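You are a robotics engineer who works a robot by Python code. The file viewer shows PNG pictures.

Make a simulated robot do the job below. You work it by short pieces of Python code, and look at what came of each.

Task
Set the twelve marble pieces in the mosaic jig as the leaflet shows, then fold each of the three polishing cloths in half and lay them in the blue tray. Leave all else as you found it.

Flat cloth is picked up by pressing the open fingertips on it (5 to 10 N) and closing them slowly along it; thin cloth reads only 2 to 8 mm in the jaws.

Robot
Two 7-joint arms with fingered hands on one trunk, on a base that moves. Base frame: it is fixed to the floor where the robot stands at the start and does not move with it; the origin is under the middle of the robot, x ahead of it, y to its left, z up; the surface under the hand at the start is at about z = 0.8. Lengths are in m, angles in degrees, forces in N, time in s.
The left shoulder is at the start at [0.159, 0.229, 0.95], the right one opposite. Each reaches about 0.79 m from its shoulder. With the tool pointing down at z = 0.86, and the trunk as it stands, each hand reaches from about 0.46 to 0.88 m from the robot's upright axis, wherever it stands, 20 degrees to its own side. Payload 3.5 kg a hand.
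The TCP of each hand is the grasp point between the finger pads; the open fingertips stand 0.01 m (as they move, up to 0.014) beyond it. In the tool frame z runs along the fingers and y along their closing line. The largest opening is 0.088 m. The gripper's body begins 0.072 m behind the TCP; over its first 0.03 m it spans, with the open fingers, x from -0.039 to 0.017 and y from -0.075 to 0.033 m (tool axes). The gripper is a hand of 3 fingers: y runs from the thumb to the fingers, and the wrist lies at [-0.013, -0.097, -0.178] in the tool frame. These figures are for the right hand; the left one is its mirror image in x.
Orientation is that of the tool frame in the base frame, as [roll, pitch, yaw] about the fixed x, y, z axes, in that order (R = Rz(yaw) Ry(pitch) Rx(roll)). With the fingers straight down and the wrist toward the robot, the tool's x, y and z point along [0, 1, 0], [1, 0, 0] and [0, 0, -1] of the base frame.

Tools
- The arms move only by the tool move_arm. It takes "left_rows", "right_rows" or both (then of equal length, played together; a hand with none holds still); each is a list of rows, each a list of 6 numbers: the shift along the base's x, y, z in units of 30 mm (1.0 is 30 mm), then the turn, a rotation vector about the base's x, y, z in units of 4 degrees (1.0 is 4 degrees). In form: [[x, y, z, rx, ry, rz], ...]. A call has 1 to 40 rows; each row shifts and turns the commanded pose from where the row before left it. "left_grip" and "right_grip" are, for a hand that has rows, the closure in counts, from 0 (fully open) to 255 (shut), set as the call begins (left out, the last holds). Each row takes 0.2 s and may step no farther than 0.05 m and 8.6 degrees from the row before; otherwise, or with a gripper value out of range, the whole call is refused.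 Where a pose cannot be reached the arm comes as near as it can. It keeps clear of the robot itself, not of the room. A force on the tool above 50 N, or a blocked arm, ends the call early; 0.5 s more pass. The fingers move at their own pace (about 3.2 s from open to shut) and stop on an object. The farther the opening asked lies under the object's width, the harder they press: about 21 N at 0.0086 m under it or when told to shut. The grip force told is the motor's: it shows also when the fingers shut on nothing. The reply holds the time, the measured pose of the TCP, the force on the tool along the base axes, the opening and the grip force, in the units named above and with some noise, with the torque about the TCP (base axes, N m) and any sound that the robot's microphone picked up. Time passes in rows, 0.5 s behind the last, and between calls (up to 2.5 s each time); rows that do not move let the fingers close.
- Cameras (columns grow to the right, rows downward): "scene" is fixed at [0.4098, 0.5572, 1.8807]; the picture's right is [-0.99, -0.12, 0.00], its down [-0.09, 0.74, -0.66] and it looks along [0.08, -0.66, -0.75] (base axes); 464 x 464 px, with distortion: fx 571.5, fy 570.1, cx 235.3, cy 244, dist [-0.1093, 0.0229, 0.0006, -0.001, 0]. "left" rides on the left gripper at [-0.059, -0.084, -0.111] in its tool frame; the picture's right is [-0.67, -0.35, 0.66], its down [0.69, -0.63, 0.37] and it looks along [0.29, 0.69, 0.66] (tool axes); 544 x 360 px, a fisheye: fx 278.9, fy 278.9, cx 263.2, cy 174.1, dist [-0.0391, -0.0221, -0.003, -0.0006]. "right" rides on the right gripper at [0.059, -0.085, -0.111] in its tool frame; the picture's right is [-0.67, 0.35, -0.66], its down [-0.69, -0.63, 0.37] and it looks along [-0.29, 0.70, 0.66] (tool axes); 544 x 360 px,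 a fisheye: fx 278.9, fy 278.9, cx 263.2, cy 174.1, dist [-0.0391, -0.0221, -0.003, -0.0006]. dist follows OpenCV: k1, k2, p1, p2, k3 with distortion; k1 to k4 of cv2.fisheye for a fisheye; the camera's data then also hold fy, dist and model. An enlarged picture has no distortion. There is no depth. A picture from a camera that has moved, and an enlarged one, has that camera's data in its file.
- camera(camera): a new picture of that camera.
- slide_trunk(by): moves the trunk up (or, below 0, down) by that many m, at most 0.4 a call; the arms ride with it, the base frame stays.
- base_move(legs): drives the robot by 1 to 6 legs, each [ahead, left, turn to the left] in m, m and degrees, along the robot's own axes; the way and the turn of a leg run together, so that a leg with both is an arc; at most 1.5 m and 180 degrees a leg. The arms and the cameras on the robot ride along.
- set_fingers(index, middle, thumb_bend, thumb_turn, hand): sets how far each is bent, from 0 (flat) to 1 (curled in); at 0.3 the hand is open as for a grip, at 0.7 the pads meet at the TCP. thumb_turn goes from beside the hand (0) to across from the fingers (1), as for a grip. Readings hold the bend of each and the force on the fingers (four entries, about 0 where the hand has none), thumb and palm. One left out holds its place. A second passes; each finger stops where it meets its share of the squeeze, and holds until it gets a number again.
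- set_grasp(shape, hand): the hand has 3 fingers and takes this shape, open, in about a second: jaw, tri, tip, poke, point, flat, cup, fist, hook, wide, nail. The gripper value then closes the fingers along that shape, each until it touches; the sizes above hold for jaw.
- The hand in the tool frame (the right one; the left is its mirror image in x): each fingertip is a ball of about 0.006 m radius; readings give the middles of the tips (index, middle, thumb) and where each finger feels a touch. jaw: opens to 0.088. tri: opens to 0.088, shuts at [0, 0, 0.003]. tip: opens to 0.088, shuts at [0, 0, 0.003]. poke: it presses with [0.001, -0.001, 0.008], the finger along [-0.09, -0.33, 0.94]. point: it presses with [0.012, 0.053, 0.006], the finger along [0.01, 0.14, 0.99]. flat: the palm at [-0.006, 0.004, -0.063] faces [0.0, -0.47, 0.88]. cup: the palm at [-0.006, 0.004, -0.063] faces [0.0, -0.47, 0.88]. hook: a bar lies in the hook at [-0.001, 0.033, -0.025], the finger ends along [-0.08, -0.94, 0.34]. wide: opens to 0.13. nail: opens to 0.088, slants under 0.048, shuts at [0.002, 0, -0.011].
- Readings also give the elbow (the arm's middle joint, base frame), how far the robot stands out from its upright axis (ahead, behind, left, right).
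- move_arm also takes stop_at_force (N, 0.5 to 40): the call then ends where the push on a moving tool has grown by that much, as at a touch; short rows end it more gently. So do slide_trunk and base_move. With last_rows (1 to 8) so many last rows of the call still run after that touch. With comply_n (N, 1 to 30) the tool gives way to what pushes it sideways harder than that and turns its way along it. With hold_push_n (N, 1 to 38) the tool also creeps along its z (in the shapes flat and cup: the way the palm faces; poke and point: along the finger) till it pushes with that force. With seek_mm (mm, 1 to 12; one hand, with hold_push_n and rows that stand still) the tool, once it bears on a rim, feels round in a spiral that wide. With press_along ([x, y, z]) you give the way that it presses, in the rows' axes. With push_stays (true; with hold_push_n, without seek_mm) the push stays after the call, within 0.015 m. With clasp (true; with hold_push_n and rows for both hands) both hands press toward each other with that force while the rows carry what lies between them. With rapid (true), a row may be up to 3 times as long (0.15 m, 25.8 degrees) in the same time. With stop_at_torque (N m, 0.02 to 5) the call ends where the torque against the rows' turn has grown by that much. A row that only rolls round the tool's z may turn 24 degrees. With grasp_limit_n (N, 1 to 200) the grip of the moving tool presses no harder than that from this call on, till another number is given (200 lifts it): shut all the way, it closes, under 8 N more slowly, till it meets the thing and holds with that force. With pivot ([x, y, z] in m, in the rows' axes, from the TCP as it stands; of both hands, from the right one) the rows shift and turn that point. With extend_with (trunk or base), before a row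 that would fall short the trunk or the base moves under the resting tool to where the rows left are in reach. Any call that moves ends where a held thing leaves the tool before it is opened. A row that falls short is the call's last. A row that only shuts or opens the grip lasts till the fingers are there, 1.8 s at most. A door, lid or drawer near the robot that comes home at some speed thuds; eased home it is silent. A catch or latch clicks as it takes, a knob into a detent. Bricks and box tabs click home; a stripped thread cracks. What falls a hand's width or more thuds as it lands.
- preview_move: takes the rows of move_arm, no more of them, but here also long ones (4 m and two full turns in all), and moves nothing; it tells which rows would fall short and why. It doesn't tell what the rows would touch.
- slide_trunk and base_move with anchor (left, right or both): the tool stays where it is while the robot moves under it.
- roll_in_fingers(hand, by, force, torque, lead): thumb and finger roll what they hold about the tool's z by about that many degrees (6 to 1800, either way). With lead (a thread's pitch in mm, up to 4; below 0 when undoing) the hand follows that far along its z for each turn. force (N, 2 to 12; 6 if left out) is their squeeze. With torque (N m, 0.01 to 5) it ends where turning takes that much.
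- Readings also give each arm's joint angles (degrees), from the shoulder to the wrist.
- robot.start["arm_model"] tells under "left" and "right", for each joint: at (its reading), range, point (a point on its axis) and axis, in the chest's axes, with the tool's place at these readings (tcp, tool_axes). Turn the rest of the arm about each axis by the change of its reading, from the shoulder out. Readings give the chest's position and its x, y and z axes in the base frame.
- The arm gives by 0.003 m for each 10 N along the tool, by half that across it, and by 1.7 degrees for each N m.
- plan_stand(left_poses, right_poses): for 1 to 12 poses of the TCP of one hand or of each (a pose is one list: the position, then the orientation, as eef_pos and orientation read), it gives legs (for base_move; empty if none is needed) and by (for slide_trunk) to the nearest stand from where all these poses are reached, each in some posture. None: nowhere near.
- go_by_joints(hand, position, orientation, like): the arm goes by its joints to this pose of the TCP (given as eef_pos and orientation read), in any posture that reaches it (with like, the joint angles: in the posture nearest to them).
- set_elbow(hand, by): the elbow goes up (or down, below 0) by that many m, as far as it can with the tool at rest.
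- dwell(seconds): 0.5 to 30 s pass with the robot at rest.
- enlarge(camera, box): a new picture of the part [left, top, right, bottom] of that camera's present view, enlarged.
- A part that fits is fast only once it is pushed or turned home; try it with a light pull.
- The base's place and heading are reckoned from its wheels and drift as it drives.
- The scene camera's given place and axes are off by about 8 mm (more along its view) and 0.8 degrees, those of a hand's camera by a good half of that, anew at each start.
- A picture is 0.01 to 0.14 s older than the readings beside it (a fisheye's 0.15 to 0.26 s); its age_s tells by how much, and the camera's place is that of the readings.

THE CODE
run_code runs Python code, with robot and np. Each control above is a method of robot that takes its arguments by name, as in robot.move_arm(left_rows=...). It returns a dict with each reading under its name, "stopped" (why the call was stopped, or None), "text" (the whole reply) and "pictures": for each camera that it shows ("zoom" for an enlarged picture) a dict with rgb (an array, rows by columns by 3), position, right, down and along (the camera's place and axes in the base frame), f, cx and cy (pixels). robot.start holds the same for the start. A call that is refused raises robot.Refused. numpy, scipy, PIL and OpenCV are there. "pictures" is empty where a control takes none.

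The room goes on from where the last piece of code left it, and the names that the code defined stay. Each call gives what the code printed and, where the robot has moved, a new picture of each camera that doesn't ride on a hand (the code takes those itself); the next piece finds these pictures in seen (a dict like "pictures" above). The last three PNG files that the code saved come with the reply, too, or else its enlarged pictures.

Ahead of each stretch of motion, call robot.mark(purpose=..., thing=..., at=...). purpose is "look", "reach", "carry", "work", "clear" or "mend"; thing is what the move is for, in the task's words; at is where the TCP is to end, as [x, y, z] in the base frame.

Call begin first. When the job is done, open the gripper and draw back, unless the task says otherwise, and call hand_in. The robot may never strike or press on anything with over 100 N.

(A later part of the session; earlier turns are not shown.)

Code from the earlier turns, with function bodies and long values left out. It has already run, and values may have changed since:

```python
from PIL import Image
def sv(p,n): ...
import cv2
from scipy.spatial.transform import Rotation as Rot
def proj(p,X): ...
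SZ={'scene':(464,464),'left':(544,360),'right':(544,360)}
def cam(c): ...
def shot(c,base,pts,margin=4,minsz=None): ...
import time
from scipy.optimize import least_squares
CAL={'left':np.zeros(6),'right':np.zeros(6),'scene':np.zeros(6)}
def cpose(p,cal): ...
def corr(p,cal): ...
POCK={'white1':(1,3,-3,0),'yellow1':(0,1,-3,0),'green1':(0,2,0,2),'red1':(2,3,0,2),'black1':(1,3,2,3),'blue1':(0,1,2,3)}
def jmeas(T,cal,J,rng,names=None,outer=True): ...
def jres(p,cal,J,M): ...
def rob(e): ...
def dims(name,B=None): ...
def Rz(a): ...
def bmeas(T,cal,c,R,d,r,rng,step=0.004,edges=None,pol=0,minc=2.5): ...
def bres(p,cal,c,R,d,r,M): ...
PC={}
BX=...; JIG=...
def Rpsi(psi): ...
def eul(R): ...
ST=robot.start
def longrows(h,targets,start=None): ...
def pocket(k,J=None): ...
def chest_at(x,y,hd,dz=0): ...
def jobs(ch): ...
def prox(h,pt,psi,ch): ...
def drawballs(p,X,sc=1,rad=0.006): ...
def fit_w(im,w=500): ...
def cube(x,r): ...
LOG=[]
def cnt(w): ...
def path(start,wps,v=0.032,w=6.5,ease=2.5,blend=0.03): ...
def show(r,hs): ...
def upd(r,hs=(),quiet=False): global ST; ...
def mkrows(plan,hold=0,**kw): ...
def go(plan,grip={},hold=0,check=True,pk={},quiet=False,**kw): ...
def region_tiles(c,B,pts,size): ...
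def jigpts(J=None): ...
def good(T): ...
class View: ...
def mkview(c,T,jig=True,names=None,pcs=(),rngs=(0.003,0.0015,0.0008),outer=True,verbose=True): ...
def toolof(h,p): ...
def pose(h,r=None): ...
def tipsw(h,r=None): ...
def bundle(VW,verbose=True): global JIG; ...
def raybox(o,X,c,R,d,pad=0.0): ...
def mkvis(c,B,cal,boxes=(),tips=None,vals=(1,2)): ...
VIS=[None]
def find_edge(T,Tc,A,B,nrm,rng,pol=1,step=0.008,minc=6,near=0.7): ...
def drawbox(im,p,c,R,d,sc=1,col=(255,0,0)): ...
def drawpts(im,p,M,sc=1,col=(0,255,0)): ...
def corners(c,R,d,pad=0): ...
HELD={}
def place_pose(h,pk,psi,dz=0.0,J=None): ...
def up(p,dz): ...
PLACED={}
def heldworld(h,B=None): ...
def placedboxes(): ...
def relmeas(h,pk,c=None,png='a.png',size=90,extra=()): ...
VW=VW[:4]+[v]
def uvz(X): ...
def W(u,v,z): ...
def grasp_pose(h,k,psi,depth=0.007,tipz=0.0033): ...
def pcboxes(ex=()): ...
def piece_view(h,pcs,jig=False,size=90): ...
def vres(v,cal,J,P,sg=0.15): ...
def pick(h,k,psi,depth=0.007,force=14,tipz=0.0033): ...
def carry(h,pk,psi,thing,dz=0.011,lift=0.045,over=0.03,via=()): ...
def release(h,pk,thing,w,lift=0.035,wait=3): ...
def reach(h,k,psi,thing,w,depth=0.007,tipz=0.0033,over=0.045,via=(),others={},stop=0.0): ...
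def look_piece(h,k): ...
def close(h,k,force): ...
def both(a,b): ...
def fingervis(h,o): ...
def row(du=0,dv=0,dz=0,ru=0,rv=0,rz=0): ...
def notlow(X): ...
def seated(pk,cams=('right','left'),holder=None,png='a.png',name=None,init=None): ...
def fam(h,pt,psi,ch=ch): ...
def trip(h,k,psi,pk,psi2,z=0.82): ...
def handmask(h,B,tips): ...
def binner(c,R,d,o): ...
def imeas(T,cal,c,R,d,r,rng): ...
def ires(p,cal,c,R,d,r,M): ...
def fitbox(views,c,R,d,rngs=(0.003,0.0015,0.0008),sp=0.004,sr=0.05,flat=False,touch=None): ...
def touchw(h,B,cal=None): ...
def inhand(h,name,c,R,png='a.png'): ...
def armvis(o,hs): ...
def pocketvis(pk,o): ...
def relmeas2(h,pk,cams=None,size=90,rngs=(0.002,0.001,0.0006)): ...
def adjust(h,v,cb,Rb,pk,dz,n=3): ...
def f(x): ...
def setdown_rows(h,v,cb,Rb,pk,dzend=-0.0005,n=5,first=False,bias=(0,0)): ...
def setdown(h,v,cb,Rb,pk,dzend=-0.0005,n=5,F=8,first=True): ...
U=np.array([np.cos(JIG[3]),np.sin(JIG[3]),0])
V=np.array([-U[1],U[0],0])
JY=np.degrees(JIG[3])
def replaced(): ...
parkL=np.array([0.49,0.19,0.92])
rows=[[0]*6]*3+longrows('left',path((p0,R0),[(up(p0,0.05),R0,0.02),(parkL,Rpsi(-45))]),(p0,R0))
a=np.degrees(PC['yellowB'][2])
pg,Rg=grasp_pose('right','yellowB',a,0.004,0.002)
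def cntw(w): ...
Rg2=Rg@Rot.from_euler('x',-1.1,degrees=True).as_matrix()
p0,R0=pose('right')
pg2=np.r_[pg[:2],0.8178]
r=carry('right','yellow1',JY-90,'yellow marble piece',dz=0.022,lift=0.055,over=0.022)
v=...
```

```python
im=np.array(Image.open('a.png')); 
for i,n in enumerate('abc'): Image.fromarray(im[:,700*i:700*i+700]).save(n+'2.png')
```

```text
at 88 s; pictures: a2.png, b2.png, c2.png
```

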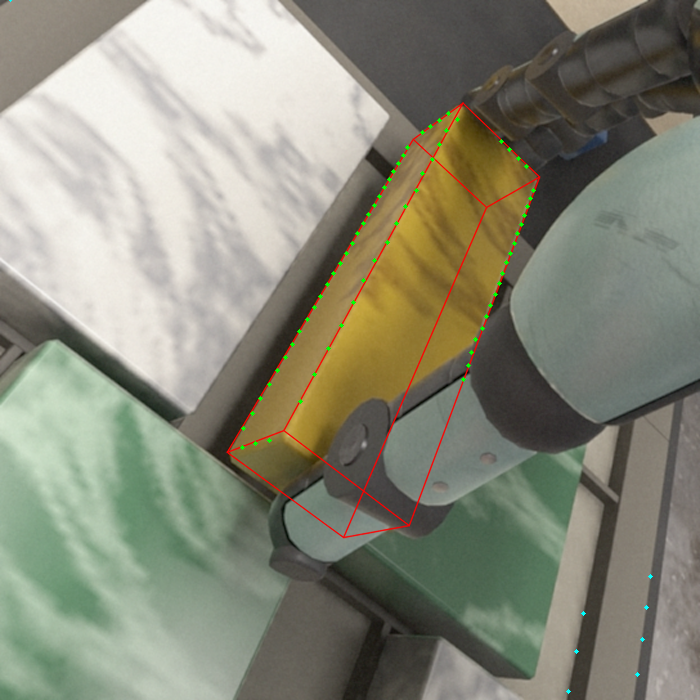

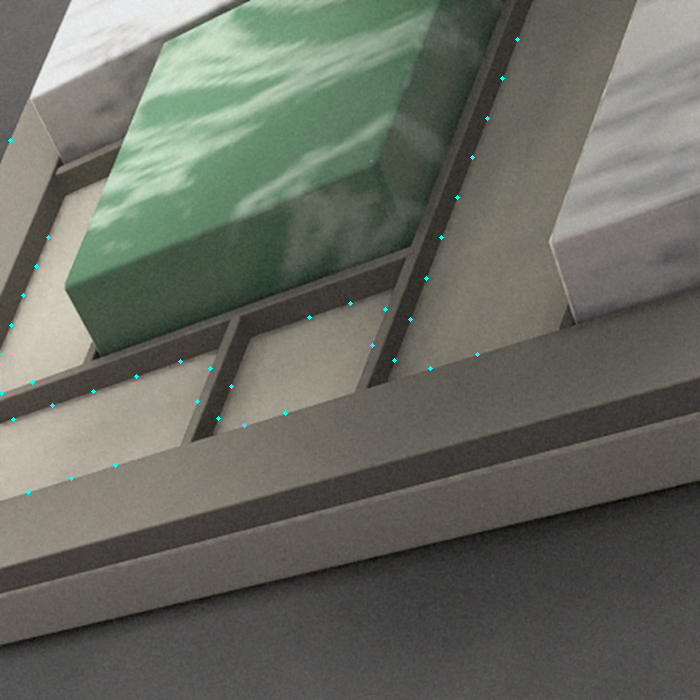

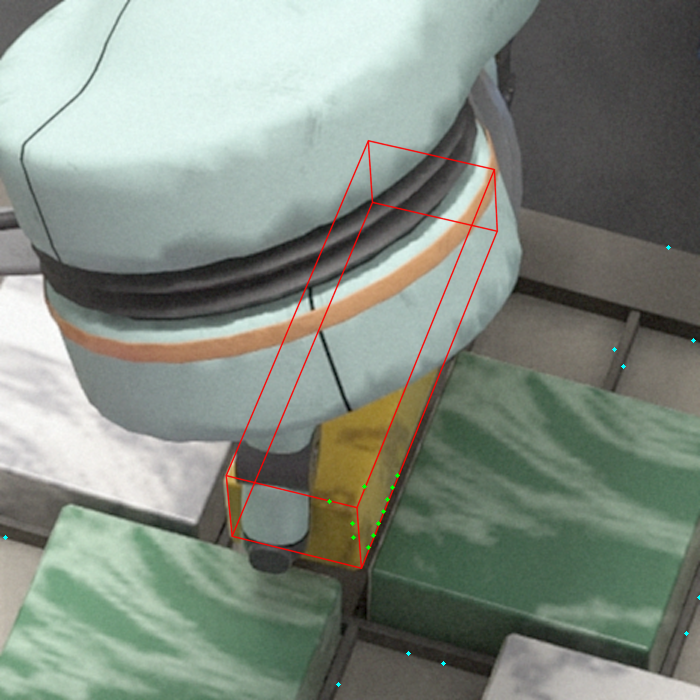

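```python
def ownvis(h,B,cal,boxes):
    m=mkvis(h,B,cal,(),vals=(1,)); Bc=corr(B,cal); p,R=toolof(h,B)
    o0,Rc0=cpose(B,CAL[h]);o1,Rc1=cpose(B,cal); D=Rc1.T@Rc0; p=o1+D@(p-o0); R=D@R; sg=1 if h=='right' else -1; tx=ST[h+'_fingertips'][2][0]*sg
    def vis(X):
        L=R.T@(X-p)
        if any(raybox(Bc['position'],X,*b[:3],pad=0.0008) for b in boxes): return False
        return m(X) or L[0]*sg-tx>(0.003 if L[2]>0.012 else 0.006)
    return vis
SAVE=[0]
def saveims(ims):
    for i,im in enumerate(ims[:3]): Image.fromarray(im).save('abc'[i]+'.png')
def relmeas2(h,pk,cams=None,size=90,rngs=(0.002,0.001,0.0006),sp=0.002,sr=0.03,px=900,usetouch=True):
    cams=cams or [h]; cb,Rb,d=heldworld(h); vs=[];Bs=[]
    for c in cams:
        B=cam(c); T=region_tiles(c,B,np.vstack([jigpts(),corners(cb,Rb,d,0.004)]),size if c==h else 70)
        if c!=h: T+=region_tiles(c,B,corners(cb,Rb,d,0.004),55)
        vis=mkvis(c,B,CAL[c],[(cb,Rb,d)]+placedboxes()+pcboxes([HELD[h][0]]))
        if c!=h: vis=both(vis,armvis(cpose(B,CAL[c])[0],[x for x in('left','right') if x!=c]))
        VIS[0]=vis; v=mkview(c,T,names=[k for k in POCK if k not in PLACED]); VIS[0]=None; vs.append(v);Bs.append(B)
    o0,Rc0=cpose(Bs[0],CAL[h]);o1,Rc1=cpose(Bs[0],vs[0].cal); D=Rc1.T@Rc0; cb=o1+D@(cb-o0);Rb=D@Rb
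    views=[]
    for v,B in zip(vs,Bs):
        o=cpose(B,v.cal)[0]
        if v.c==h: vis=both(pocketvis(pk,o),ownvis(h,B,v.cal,placedboxes()))
        else: vis=both(both(both(pocketvis(pk,o),mkvis(v.c,B,v.cal,placedboxes())),fingervis(h,o)),armvis(o,[x for x in('left','right') if x!=v.c]))
        views.append((v.T,v.cal,vis))
    cb,Rb,Ms,info,sd=fitbox(views,cb,Rb,d,rngs=rngs,sp=sp,sr=sr,touch=touchw(h,Bs[0],vs[0].cal) if usetouch else None)
    report(pk,cb,Rb); print(info,'sd',(sd*1000).round(1))
    ims=[]
    for v,B,M in zip(vs,Bs,Ms):
        z=corr(shot(v.c,corr(B,v.cal),corners(cb,Rb,d,0.006)),v.cal); sc=px/z['rgb'].shape[0]; im=cv2.resize(z['rgb'],(px,px),interpolation=cv2.INTER_CUBIC)
        im=(255*(im/255.)**0.75).astype(np.uint8)
        drawbox(im,z,cb,Rb,d,sc); drawpts(im,z,M,sc); drawpts(im,z,v.JM,sc,(0,255,255)); ims.append(im)
    saveims(ims)
    p,Rt=toolof(h,Bs[0]); HELD[h]=(HELD[h][0],Rt.T@(o0+D.T@(cb-o1)-p),Rt.T@D.T@Rb); print('in hand',(HELD[h][1]*1000).round(2),eul(HELD[h][2]).round(2))
    return vs[0],cb,Rb
def report(pk,cb,Rb):
    err=Rz(-JIG[3])@(cb-pocket(pk)-[0,0,0.01]); Rg=min((Rz(JIG[3]+k*np.pi/2) for k in range(4)),key=lambda R:Rot.from_matrix(R@Rb.T).magnitude())
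    e=Rz(-JIG[3])@Rot.from_matrix(Rb@Rg.T).as_rotvec(degrees=True); foot=Rz(-JIG[3])@(cb-Rb[:,2]*0.01-pocket(pk))
    print('centre off mm',(err*1000).round(2),'foot',(foot*1000).round(2),'turn about u,v,z',e.round(2))
v,cb,Rb=relmeas2('right','yellow1')
o,Rc=cpose(v.p,v.cal)
B=cam('right'); z=corr(shot('right',corr(B,v.cal),jigpts(),minsz=200),v.cal); im=cv2.resize(B['rgb'],None,fx=2,fy=2); drawpts(im,corr(B,v.cal),v.JM,2,(0,255,255)); Image.fromarray(im).save('b.png')
```

```text
right jig 49 0.02 0.98 dcal [ 2.7  1.3  0.9  0.1  3.3 -1. ]
centre off mm [-2.71  1.5  21.19] foot [-3.51  1.63 21.22] turn about u,v,z [ 0.7   4.61 -0.18]
['55 pts 4 edges med 0.03 | inner 19 med 0.17', 'touch [0.9 0.2 0.7]'] sd [0.2 0.2 0.3 9.  7.6 3.5]
in hand [-1.48 -0.77  9.62] [175.44  -2.24  91.08]
at 88 s; pictures: a.png, b.png
```

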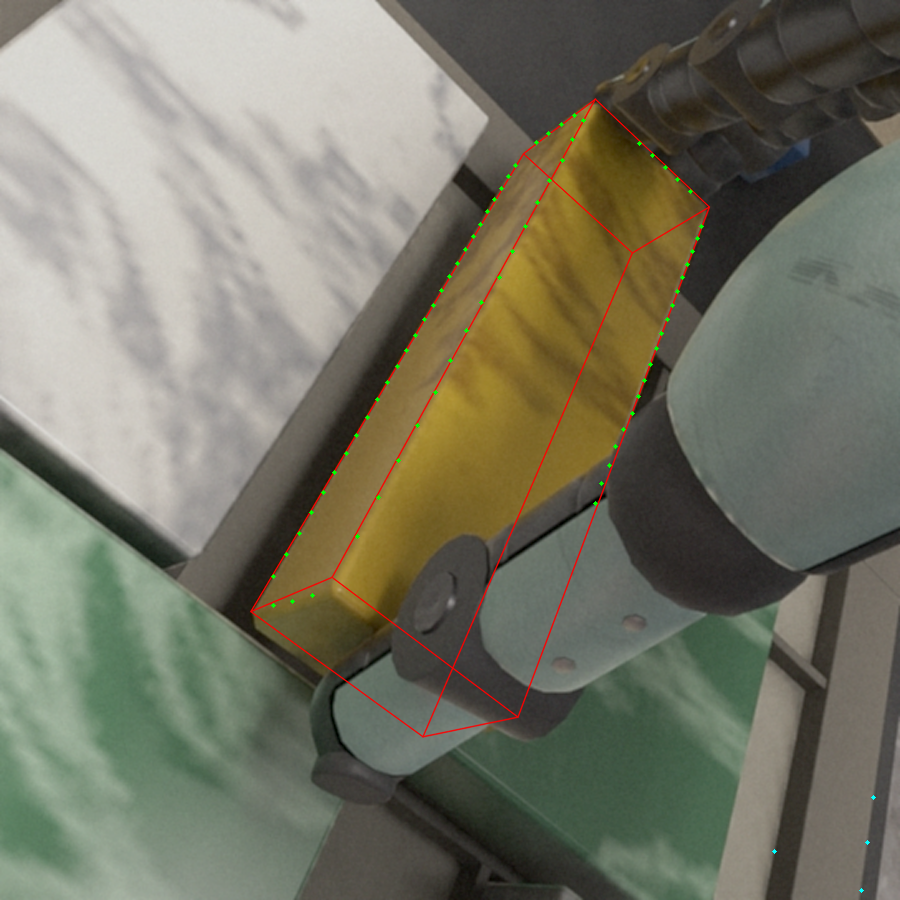

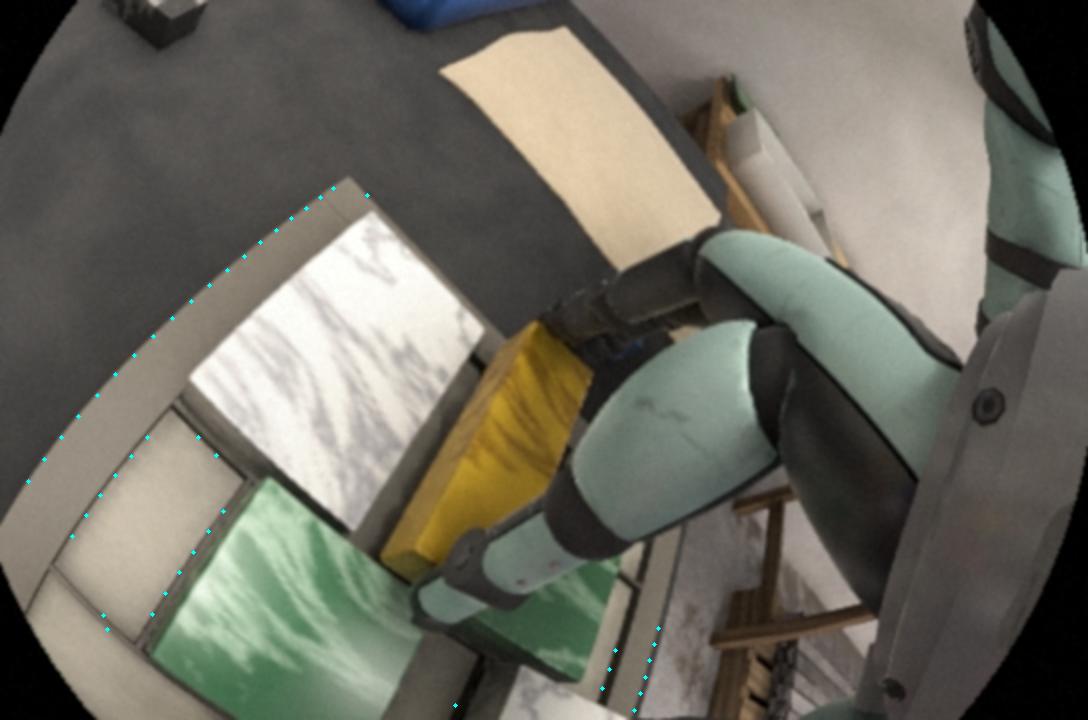

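```python
POFF={k:np.zeros(3) for k in POCK}; PSIG={k:np.array([.0005,.0005,.008]) for k in POCK}
def placedpose(pk,off):
    a0,a1,b0,b1=POCK[pk]; return pocket(pk)+off[0]*U+off[1]*V+[0,0,BX[1]/2],Rz(JIG[3]+off[2]+(np.pi/2 if b1-b0>a1-a0 else 0))
def replaced():
    for pk in PLACED: PLACED[pk]=placedpose(pk,POFF[pk])
def infov(c,B,cal):
    Bc=corr(B,cal); W_,H_=SZ[c]
    def vis(X):
        u,v=proj(Bc,X); return -12<u<W_+12 and -12<v<H_+12
    return vis
def capture(c,h=None,extra=None):
    B=cam(c); pts=jigpts()
    T=region_tiles(c,B,pts,90 if c==h else 70)
    if extra is not None and c!=h and infov(c,B,CAL[c])(np.mean(extra,0)): T+=region_tiles(c,B,extra,55)
    return B,good(T)
def joint(h,pk,cams,rngs=(0.0025,0.0012,0.0006),sp=0.002,sr=0.04,px=900,caps=None,hrng=None,wtouch=0.0012,update=True,cal0=None):
    held=h is not None
    if held: cb,Rb,d=heldworld(h)
    caps=caps or [capture(c,h,corners(cb,Rb,d,0.004) if held else None) for c in cams]
    cals=[(cal0 or {}).get(c,CAL[c]).copy() for c in cams]; pl=list(PLACED); offs=[POFF[k].copy() for k in pl]; r=BX[2]
    if held: p_t,R_t=toolof(h,caps[0][0]); o0,Rc0=cpose(caps[0][0],CAL[h]); cC=Rc0@(cb-o0); RC=Rc0@Rb; tw=touchw(h,caps[0][0])
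    def hp(cal,x):
        o,Rc=cpose(caps[0][0],cal); return o+Rc.T@(cC+x[:3]),Rc.T@Rot.from_rotvec(x[3:]).as_matrix()@RC
    xh=np.zeros(6); nv=len(cams); AV={}
    for it,rng in enumerate(rngs):
        MM=[]; pb={k:(*placedpose(k,o_),dims(k)) for k,o_ in zip(pl,offs)}; hb=[(*hp(cals[0],xh),d)] if held else []
        for c,(B,T),cal in zip(cams,caps,cals):
            o=cpose(B,cal)[0]; base=both(infov(c,B,cal),armvis(o,[x for x in('left','right') if x!=c]))
            for x in('left','right'):
                if x!=c: base=both(base,fingervis(x,o))
            loose=pcboxes([HELD[h][0]] if held else []); m={}
            VIS[0]=both(base,mkvis(c,B,cal,list(pb.values())+hb+loose)); m['J']=jmeas(T,cal,JIG,max(rng,0.0008),[k for k in POCK if k not in PLACED]); m['P']={}
            if it>0:
              for k in pl:
                VIS[0]=both(both(base,notlow),mkvis(c,B,cal,[b for kk,b in pb.items() if kk!=k]+hb)); m['P'][k]=bmeas(T,cal,*pb[k],r,min(rng,0.001),step=0.005)
            m['H']=[];m['I']=[]
            if held and (it>0 or c==h):
                VIS[0]=both(both(base,pocketvis(pk,o)),ownvis(h,B,cal,list(pb.values())) if c==h else mkvis(c,B,cal,list(pb.values())))
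                m['H']=bmeas(T,cal,*hb[0],r,rng if hrng is None else hrng[it],step=0.003,minc=2.0); m['I']=imeas(T,cal,*hb[0],r,max(rng if hrng is None else hrng[it],0.0008))
            VIS[0]=None; MM.append(m)
        sg=max(0.1,rng*120)
        def un(x): return [x[6*i:6*i+6] for i in range(nv)],x[6*nv:6*nv+6],[x[6*nv+6+3*j:6*nv+9+3*j] for j in range(len(pl))]
        def f(x):
            C,xh,O=un(x); R_=[xh/np.r_[[sp]*3,[sr]*3]]+[(o_-POFF[k])/PSIG[k] for k,o_ in zip(pl,O)]
            if held: c_,Rb_=hp(C[0],xh)
            for c,(B,T),cal,m in zip(cams,caps,C,MM):
                R_.append((cal-CAL[c])/np.r_[[.002]*3,[.003]*3])
                if m['J']: R_.append(rob(jres(B,cal,JIG,m['J'])/sg))
                for k,o_ in zip(pl,O):
                    if m['P'].get(k): R_.append(0.7*rob(bres(B,cal,*placedpose(k,o_),dims(k),r,m['P'][k])/(sg*1.3)))
                if held: R_+=[rob(bres(B,cal,c_,Rb_,d,r,m['H'])/(sg*1.3)),0.5*rob(ires(B,cal,c_,Rb_,d,r,m['I'])/0.4)]
            if held and tw is not None and wtouch:
                cc=o0+Rc0.T@(cC+xh[:3]);RR=Rc0.T@Rot.from_rotvec(xh[3:]).as_matrix()@RC; L=(tw[0]-cc)@RR; ax=np.argmax(np.abs(RR.T@tw[1])); R_.append((np.abs(L[:,ax])-d[ax]/2)/wtouch)
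            return np.concatenate(R_)
        s=least_squares(f,np.r_[np.concatenate(cals),xh,np.concatenate(offs)],x_scale=1e-3,max_nfev=15); cals,xh,offs=un(s.x)
    cov=np.linalg.inv(s.jac.T@s.jac); sd=np.sqrt(np.diag(cov))
    for c,(B,T),cal,m in zip(cams,caps,cals,MM):
        def st(e): return '%d/%.2f'%(len(e),np.median(np.abs(e))) if len(e) else '-'
        t=c+' dcal %s jig %s'%(((cal-CAL[c])*1000).round(1),st(jres(B,cal,JIG,m['J'])) if m['J'] else '-')
        t+=' placed '+st(np.concatenate([bres(B,cal,*placedpose(k,o_),dims(k),r,m['P'][k]) for k,o_ in zip(pl,offs)]))
        if held: t+=' held %s (%d edges) inner %s'%(st(bres(B,cal,*hp(cals[0],xh),d,r,m['H'])),len(m['H']),st(ires(B,cal,*hp(cals[0],xh),d,r,m['I'])))
        print(t)
    print('placed',{k:(round(o_[0]*1000,2),round(o_[1]*1000,2),round(np.degrees(o_[2]),2)) for k,o_ in zip(pl,[list(map(float,o_)) for o_ in offs])})
    if update:
        for j,(k,o_) in enumerate(zip(pl,offs)): POFF[k]=o_.copy(); PSIG[k]=np.maximum(sd[6*nv+6+3*j:6*nv+9+3*j],[.00012,.00012,.003])
        replaced()
    ims=[]
    if held: cb,Rb=hp(cals[0],xh); report(pk,cb,Rb); print('sd',(sd[6*nv:6*nv+6]*1000).round(2))
    for c,(B,T),cal,m in zip(cams,caps,cals,MM):
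        z=corr(shot(c,corr(B,cal),corners(cb,Rb,d,0.006) if held else jigpts()),cal); sc=px/z['rgb'].shape[0]; im=cv2.resize(z['rgb'],(px,px),interpolation=cv2.INTER_CUBIC)
        im=(255*(im/255.)**0.75).astype(np.uint8)
        if held: drawbox(im,z,cb,Rb,d,sc); drawpts(im,z,m['H']+m['I'],sc)
        drawpts(im,z,m['J'],sc,(0,255,255))
        for k in m['P']: drawpts(im,z,m['P'][k],sc,(255,0,255))
        ims.append(im)
    saveims(ims); v=View(); v.p=caps[0][0]; v.cal=cals[0].copy(); v.caps=caps; v.c=cams[0]; v.cals=dict(zip(cams,cals))
    if held:
        cc=o0+Rc0.T@(cC+xh[:3]);RR=Rc0.T@Rot.from_rotvec(xh[3:]).as_matrix()@RC
        HELD[h]=(HELD[h][0],R_t.T@(cc-p_t),R_t.T@RR); print('in hand',(HELD[h][1]*1000).round(2),eul(HELD[h][2]).round(2))
        return v,cb,Rb
    return v
_pose=pose; _cam=cam; _CC={}
def cam(c):
    if _CC.get(c,(None,))[0]!=len(LOG): _CC[c]=(len(LOG),_cam(c))
    return _CC[c][1]
t0=time.time(); replaced()
v,cb,Rb=joint('right','yellow1',['right','scene','left']); print(time.time()-t0)
```

```text
right dcal [ 2.6  1.4  0.8 -0.2  3.2 -1.2] jig 53/0.02 placed 80/0.08 held 55/0.03 (5 edges) inner 19/0.16
scene dcal [-0.1 -0.8 -0.3  0.7 -0.   0.5] jig 92/0.03 placed 64/0.05 held 10/0.08 (2 edges) inner 5/0.30
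left dcal [ 0.9  0.5 -0.8 -1.2 -1.1 -0.3] jig 57/0.03 placed 38/0.06 held - (0 edges) inner -
placed {'white2': (0.53, 0.13, np.float64(0.02)), 'white1': (0.42, 0.48, np.float64(-0.47)), 'green1': (0.24, -0.55, np.float64(0.42)), 'green2': (0.1, -0.03, np.float64(-0.07))}
centre off mm [-2.33  2.88 21.91] foot [-3.35  2.93 21.96] turn about u,v,z [ 0.32  5.83 -0.06]
sd [0.04 0.06 0.15 3.42 4.23 4.68]
in hand [-1.08 -2.1   8.88] [174.22  -1.88  90.95]
34.24488949775696
at 88 s; pictures: a.png, b.png, c.png
```

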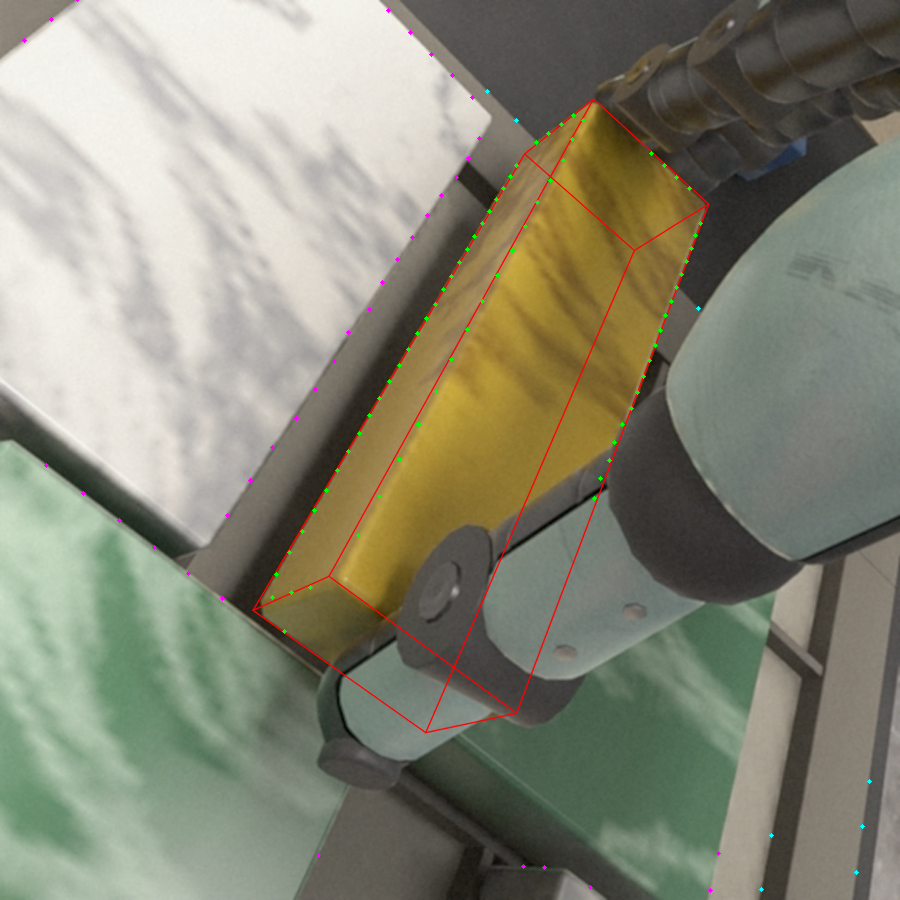

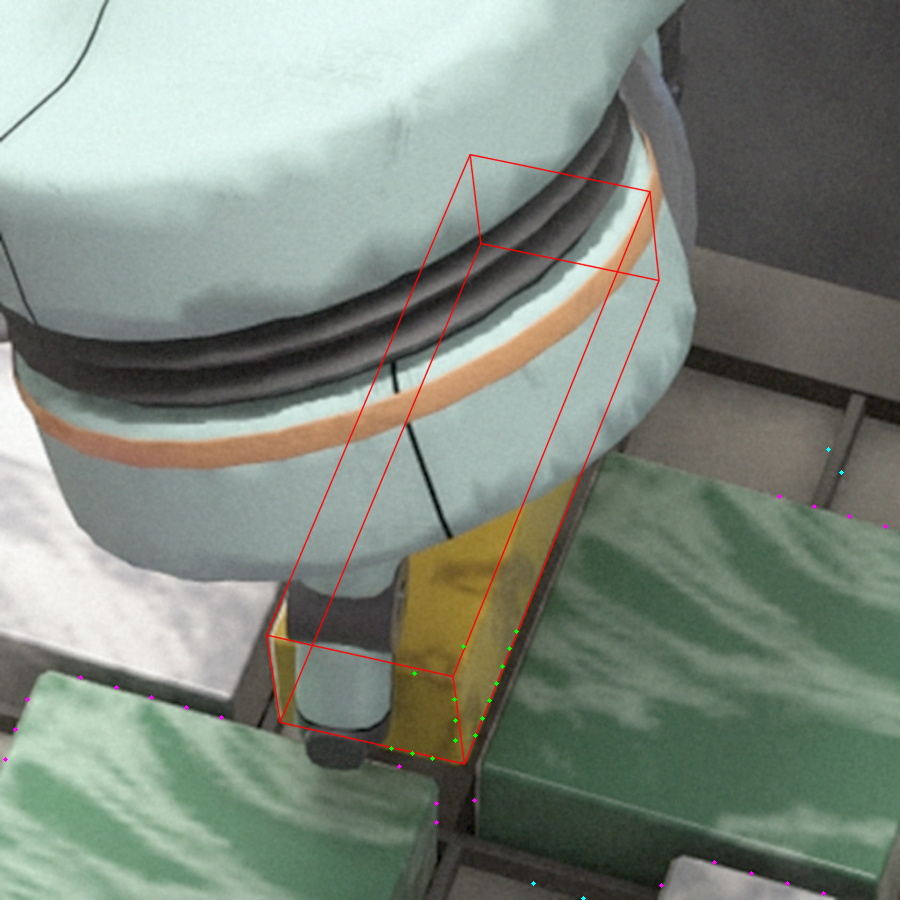

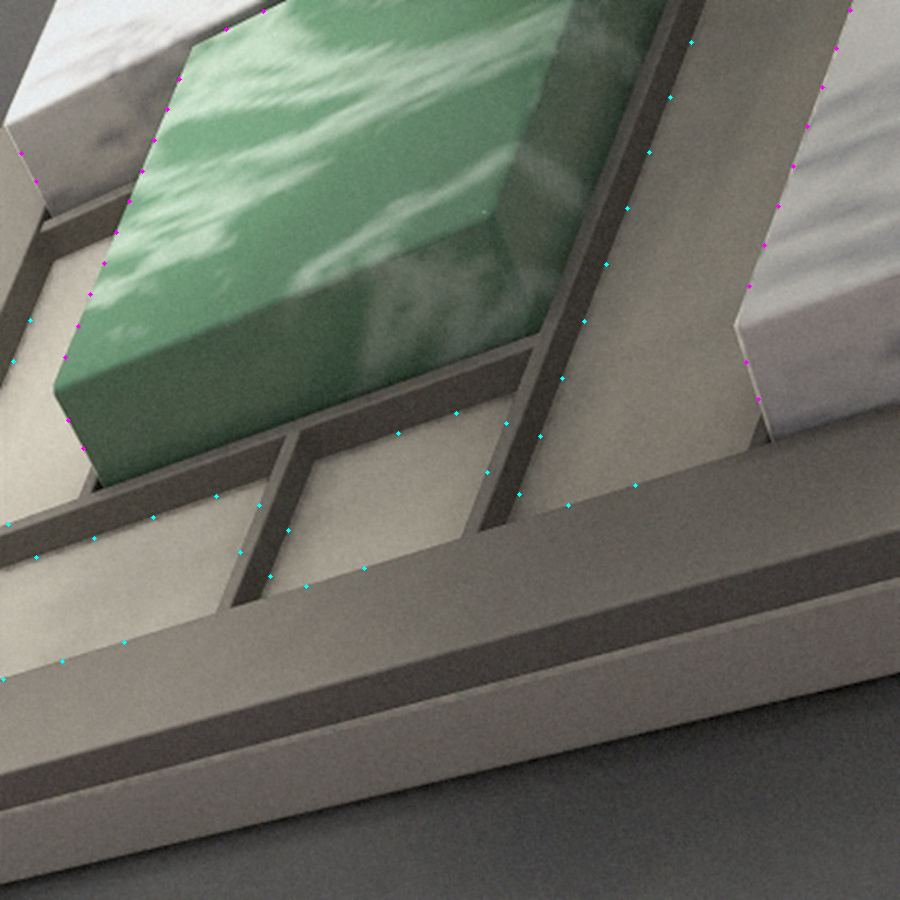

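```python
def adjust(h,v,cb,Rb,pk,dz,n=5,first=True,bias=(0,0),**kw):
    rows=setdown_rows(h,v,cb,Rb,pk,dz,n,first,bias)
    return upd(robot.move_arm(**{h+'_rows':rows+[[0]*6]*2},**kw),[h])
adjust('right',v,cb,Rb,'yellow1',0.013)
v,cb,Rb=joint('right','yellow1',['right','scene'],rngs=(0.002,0.001,0.0006),hrng=(0.001,0.0008,0.0006),sp=0.0006,sr=0.01,cal0=v.cals)
```

```text
shift mm [ 0.76 -3.07 -8.83] turn [-1.55 -5.63  0.08]
t 89.2 stopped None chest [0.1056, 0.0005, 0.9353] [-0.041, 0.414]
  right [0.4768, -0.2079, 0.8439] [178.4, -5.6, -11.3] F [2.5, -1.0, -0.3] w 0.0846 gf 6.2 ff [3.2, 3.3, 0.0, 0.1, 6.4, 0.0] 
    q [144.9, 64.3, -103.1, 122.2, -126.3, 143.6, -54.3] tips [[0.0058, 0.049, 0.002], [-0.0092, 0.0486, 0.0036], [-0.0004, -0.0481, 0.0019]]
   left_mean force : [-0.36, 1.11, -0.37]
   right_mean force : [2.57, -1.11, -0.76]
   right_touch : [[0.0055, 0.0445, 0.0014], [-0.0089, 0.0436, 0.0026], [-0.0005, -0.0416, -0.0009]]
   right joints allow a turn about the tool's z of : [210.0, -60.0]
right dcal [ 2.5  1.4  0.  -0.3  2.9 -0.5] jig 42/0.02 placed 79/0.06 held 57/0.03 (5 edges) inner 20/0.35
scene dcal [-0.3 -1.  -0.3  0.8 -0.2  0.6] jig 89/0.04 placed 60/0.04 held 2/0.01 (1 edges) inner 2/0.53
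placed {'white2': (0.53, 0.15, np.float64(0.06)), 'white1': (0.45, 0.47, np.float64(-0.57)), 'green1': (0.26, -0.51, np.float64(0.41)), 'green2': (0.14, -0.03, np.float64(-0.03))}
centre off mm [ 0.07 -0.43 13.12] foot [ 0.15 -0.41 13.12] turn about u,v,z [ 0.11 -0.47  0.5 ]
sd [0.04 0.06 0.16 3.63 3.81 4.28]
in hand [-0.96 -1.07  8.78] [174.75  -1.58  90.38]
at 89 s; pictures: scene, a.png, b.png
```

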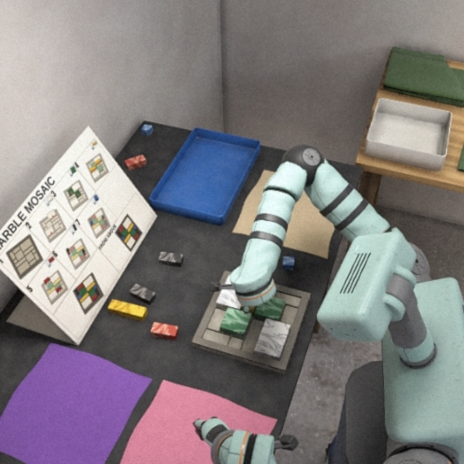

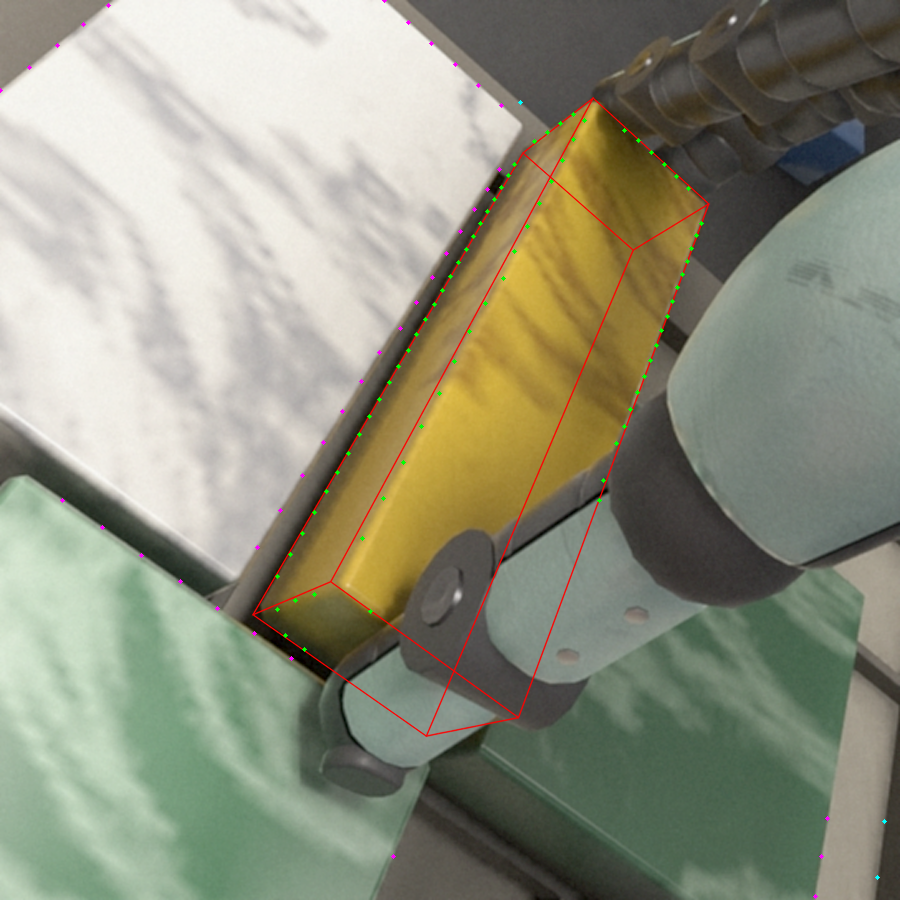

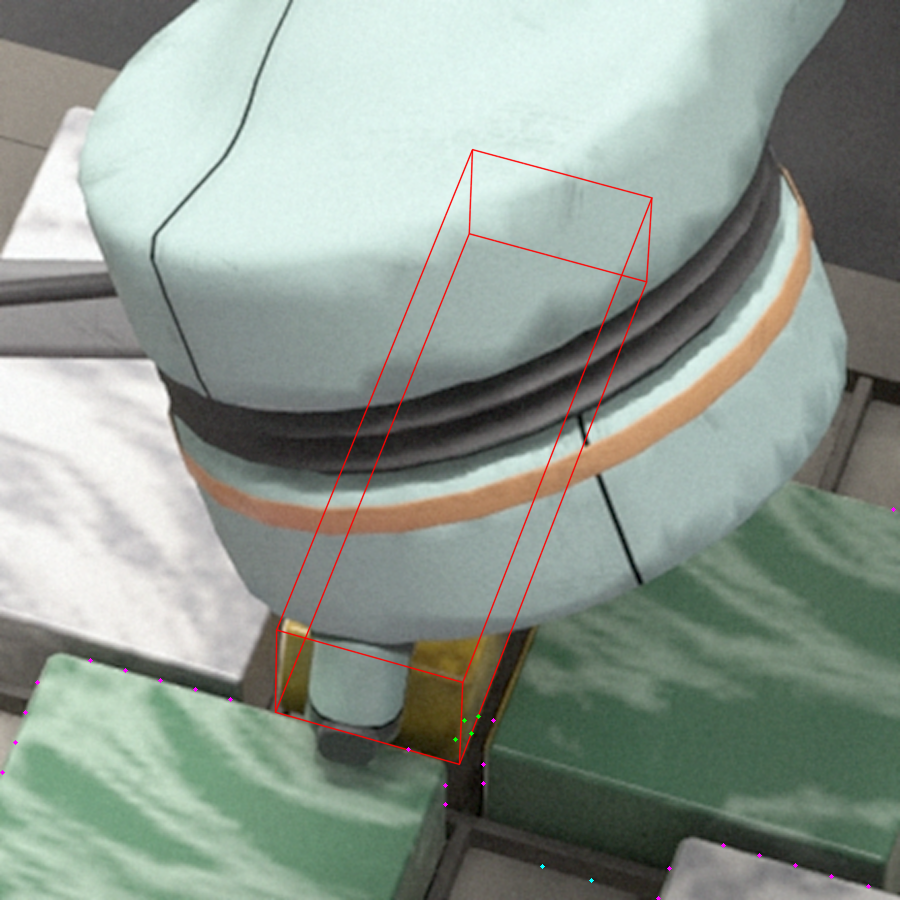

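```python
def piece_rows(h,v,cb,Rb,pk,targets):
    "targets: (foot du,dv,dz in mm, turn about u,v,z in degrees, rows)"
    B=v.p; p,Rt=toolof(h,B); o0,Rc0=cpose(B,CAL[h]);o1,Rc1=cpose(B,v.cal); D=Rc1.T@Rc0; pw=o1+D@(p-o0)
    Rg=min((Rz(JIG[3]+k*np.pi/2) for k in range(4)),key=lambda R:Rot.from_matrix(R@Rb.T).magnitude())
    rows=[]; pl=pw.copy(); Rl=np.eye(3)
    for du,dv,dz,ru,rv,rz,n in targets:
        Rn=Rot.from_rotvec(ru*U+rv*V+[0,0,rz],degrees=True).as_matrix()@Rg; cg=pocket(pk)+(du*U+dv*V+[0,0,dz])/1000+Rn[:,2]*0.01
        dR=Rn@Rb.T; pn=cg+dR@(pw-cb); dp=D.T@(pn-pl); rv_=D.T@Rot.from_matrix(dR@Rl.T).as_rotvec(degrees=True)
        print('step mm',(uvz(dp)*1000).round(2),'turn',uvz(rv_).round(2)); rows+=[np.r_[dp/.03/n,rv_/4/n].tolist()]*n; pl,Rl=pn,dR
    return rows
robot.mark(purpose='carry',thing='yellow marble piece',at=up(pose('right')[0],-0.007).tolist())
rows=piece_rows('right',v,cb,Rb,'yellow1',[(0,0.9,9.5,4.5,0,0,2),(0,0.9,6.2,5.5,0,0,2),(0,-0.7,6.2,5.5,0,0,2)])
r=upd(robot.move_arm(right_rows=rows+[[0]*6]*2,stop_at_force=7),['right'])
v,cb,Rb=joint('right','yellow1',['right','scene'],rngs=(0.002,0.001,0.0006),hrng=(0.0015,0.001,0.0006),sp=0.0008,sr=0.012,cal0=v.cals)
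```

```text
step mm [-0.01 -0.14 -3.74] turn [ 4.39  0.48 -0.5 ]
step mm [-0.01 -0.33 -3.34] turn [ 1. -0. -0.]
step mm [-0.  -1.6  0. ] turn [0. 0. 0.]
t 91.1 stopped None chest [0.1056, 0.0008, 0.9353] [-0.041, 0.414]
  right [0.4765, -0.2094, 0.8376] [-176.7, -5.4, -12.3] F [2.9, 1.8, -1.8] w 0.0818 gf 5.8 ff [2.6, 2.7, 0.1, 0.1, 6.7, 0.0] 
    q [141.5, 68.2, -99.2, 124.0, -125.0, 140.1, -51.5] tips [[0.0052, 0.0487, 0.0034], [-0.0092, 0.0486, 0.0036], [-0.0006, -0.0474, 0.002]]
   left_mean force : [-0.37, 0.46, -0.61]
   right_mean force : [2.29, 2.28, -2.1]
   right_touch : [[0.0048, 0.0449, 0.0008], [-0.0096, 0.043, 0.0036], [-0.0001, -0.0429, -0.0022]]
   right joints allow a turn about the tool's z of : [200.0, -50.0]
right dcal [ 1.9  1.5  0.9  0.   3.3 -0.2] jig 54/0.02 placed 81/0.08 held 30/0.02 (4 edges) inner 18/0.37
scene dcal [-0.4 -1.  -0.4  0.8 -0.3  0.6] jig 90/0.04 placed 70/0.04 held 13/0.06 (3 edges) inner 3/0.46
placed {'white2': (0.54, 0.15, np.float64(0.05)), 'white1': (0.42, 0.49, np.float64(-0.46)), 'green1': (0.26, -0.49, np.float64(0.43)), 'green2': (0.13, -0.02, np.float64(-0.03))}
centre off mm [ 1.07 -1.32  7.12] foot [ 1.4  -0.4   7.16] turn about u,v,z [ 5.28 -1.9  -0.15]
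sd [0.05 0.07 0.15 4.39 5.21 6.24]
in hand [-0.21 -1.35  7.78] [176.45  -1.84  90.47]
at 91 s; pictures: scene, a.png, b.png
```

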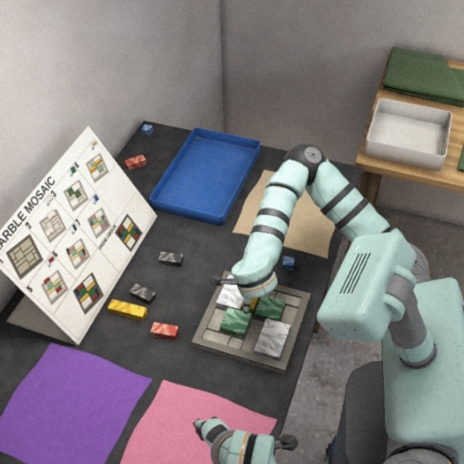

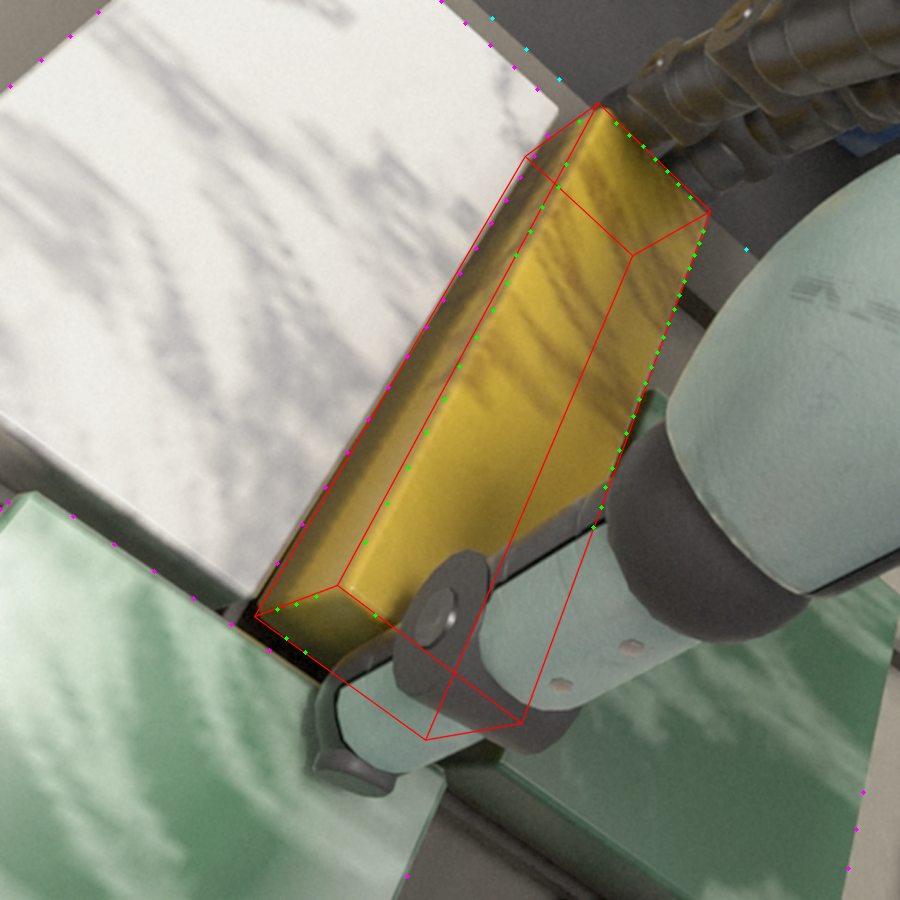

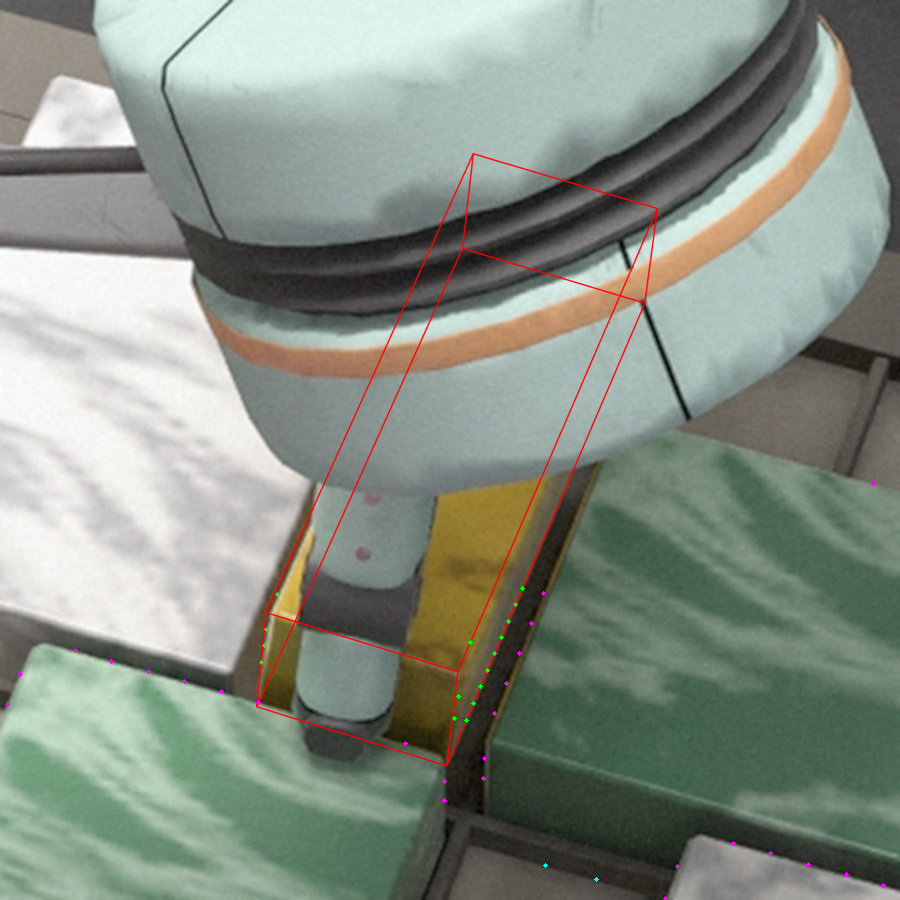

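```python
r=upd(robot.move_arm(right_rows=[row(-0.55),row(-0.55),row(),row()],stop_at_force=7),['right'])
v,cb,Rb=joint('right','yellow1',['right','scene'],rngs=(0.002,0.001,0.0006),hrng=(0.0015,0.001,0.0006),sp=0.0008,sr=0.02,cal0=v.cals)
```

```text
t 92.1 stopped None chest [0.1056, 0.0006, 0.9353] [-0.041, 0.414]
  right [0.4753, -0.2093, 0.8374] [-176.7, -5.4, -12.3] F [3.3, -0.4, -2.7] w 0.0804 gf 5.8 ff [2.8, 2.9, 0.0, 0.0, 6.7, 0.0] 
    q [141.4, 68.2, -99.1, 124.2, -124.9, 140.2, -51.2] tips [[0.0044, 0.048, 0.0033], [-0.0087, 0.0462, 0.0028], [-0.0006, -0.0481, 0.0022]]
   left_mean force : [-0.36, 0.47, -0.61]
   right_mean force : [3.24, 0.06, -2.47]
   right_touch : [[0.0051, 0.0435, 0.0009], [-0.0093, 0.0431, 0.0032], [-0.0004, -0.0429, -0.0026]]
   right joints allow a turn about the tool's z of : [200.0, -50.0]
right dcal [ 2.   0.9  0.7 -0.2  3.1 -0.6] jig 48/0.02 placed 82/0.06 held 42/0.05 (5 edges) inner 20/0.24
scene dcal [-0.4 -0.7 -0.3  0.6 -0.3  0.6] jig 91/0.04 placed 69/0.03 held 3/0.08 (1 edges) inner 4/0.35
placed {'white2': (0.55, 0.15, np.float64(0.05)), 'white1': (0.4, 0.49, np.float64(-0.52)), 'green1': (0.24, -0.49, np.float64(0.44)), 'green2': (0.14, -0.01, np.float64(-0.02))}
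centre off mm [-0.43 -1.44  6.56] foot [ 0.13 -0.58  6.61] turn about u,v,z [ 4.93 -3.19 -0.12]
sd [0.04 0.07 0.16 4.07 5.21 5.28]
in hand [-0.99 -1.52  8.42] [177.73  -1.55  90.32]
at 92 s; pictures: scene, a.png, b.png
```

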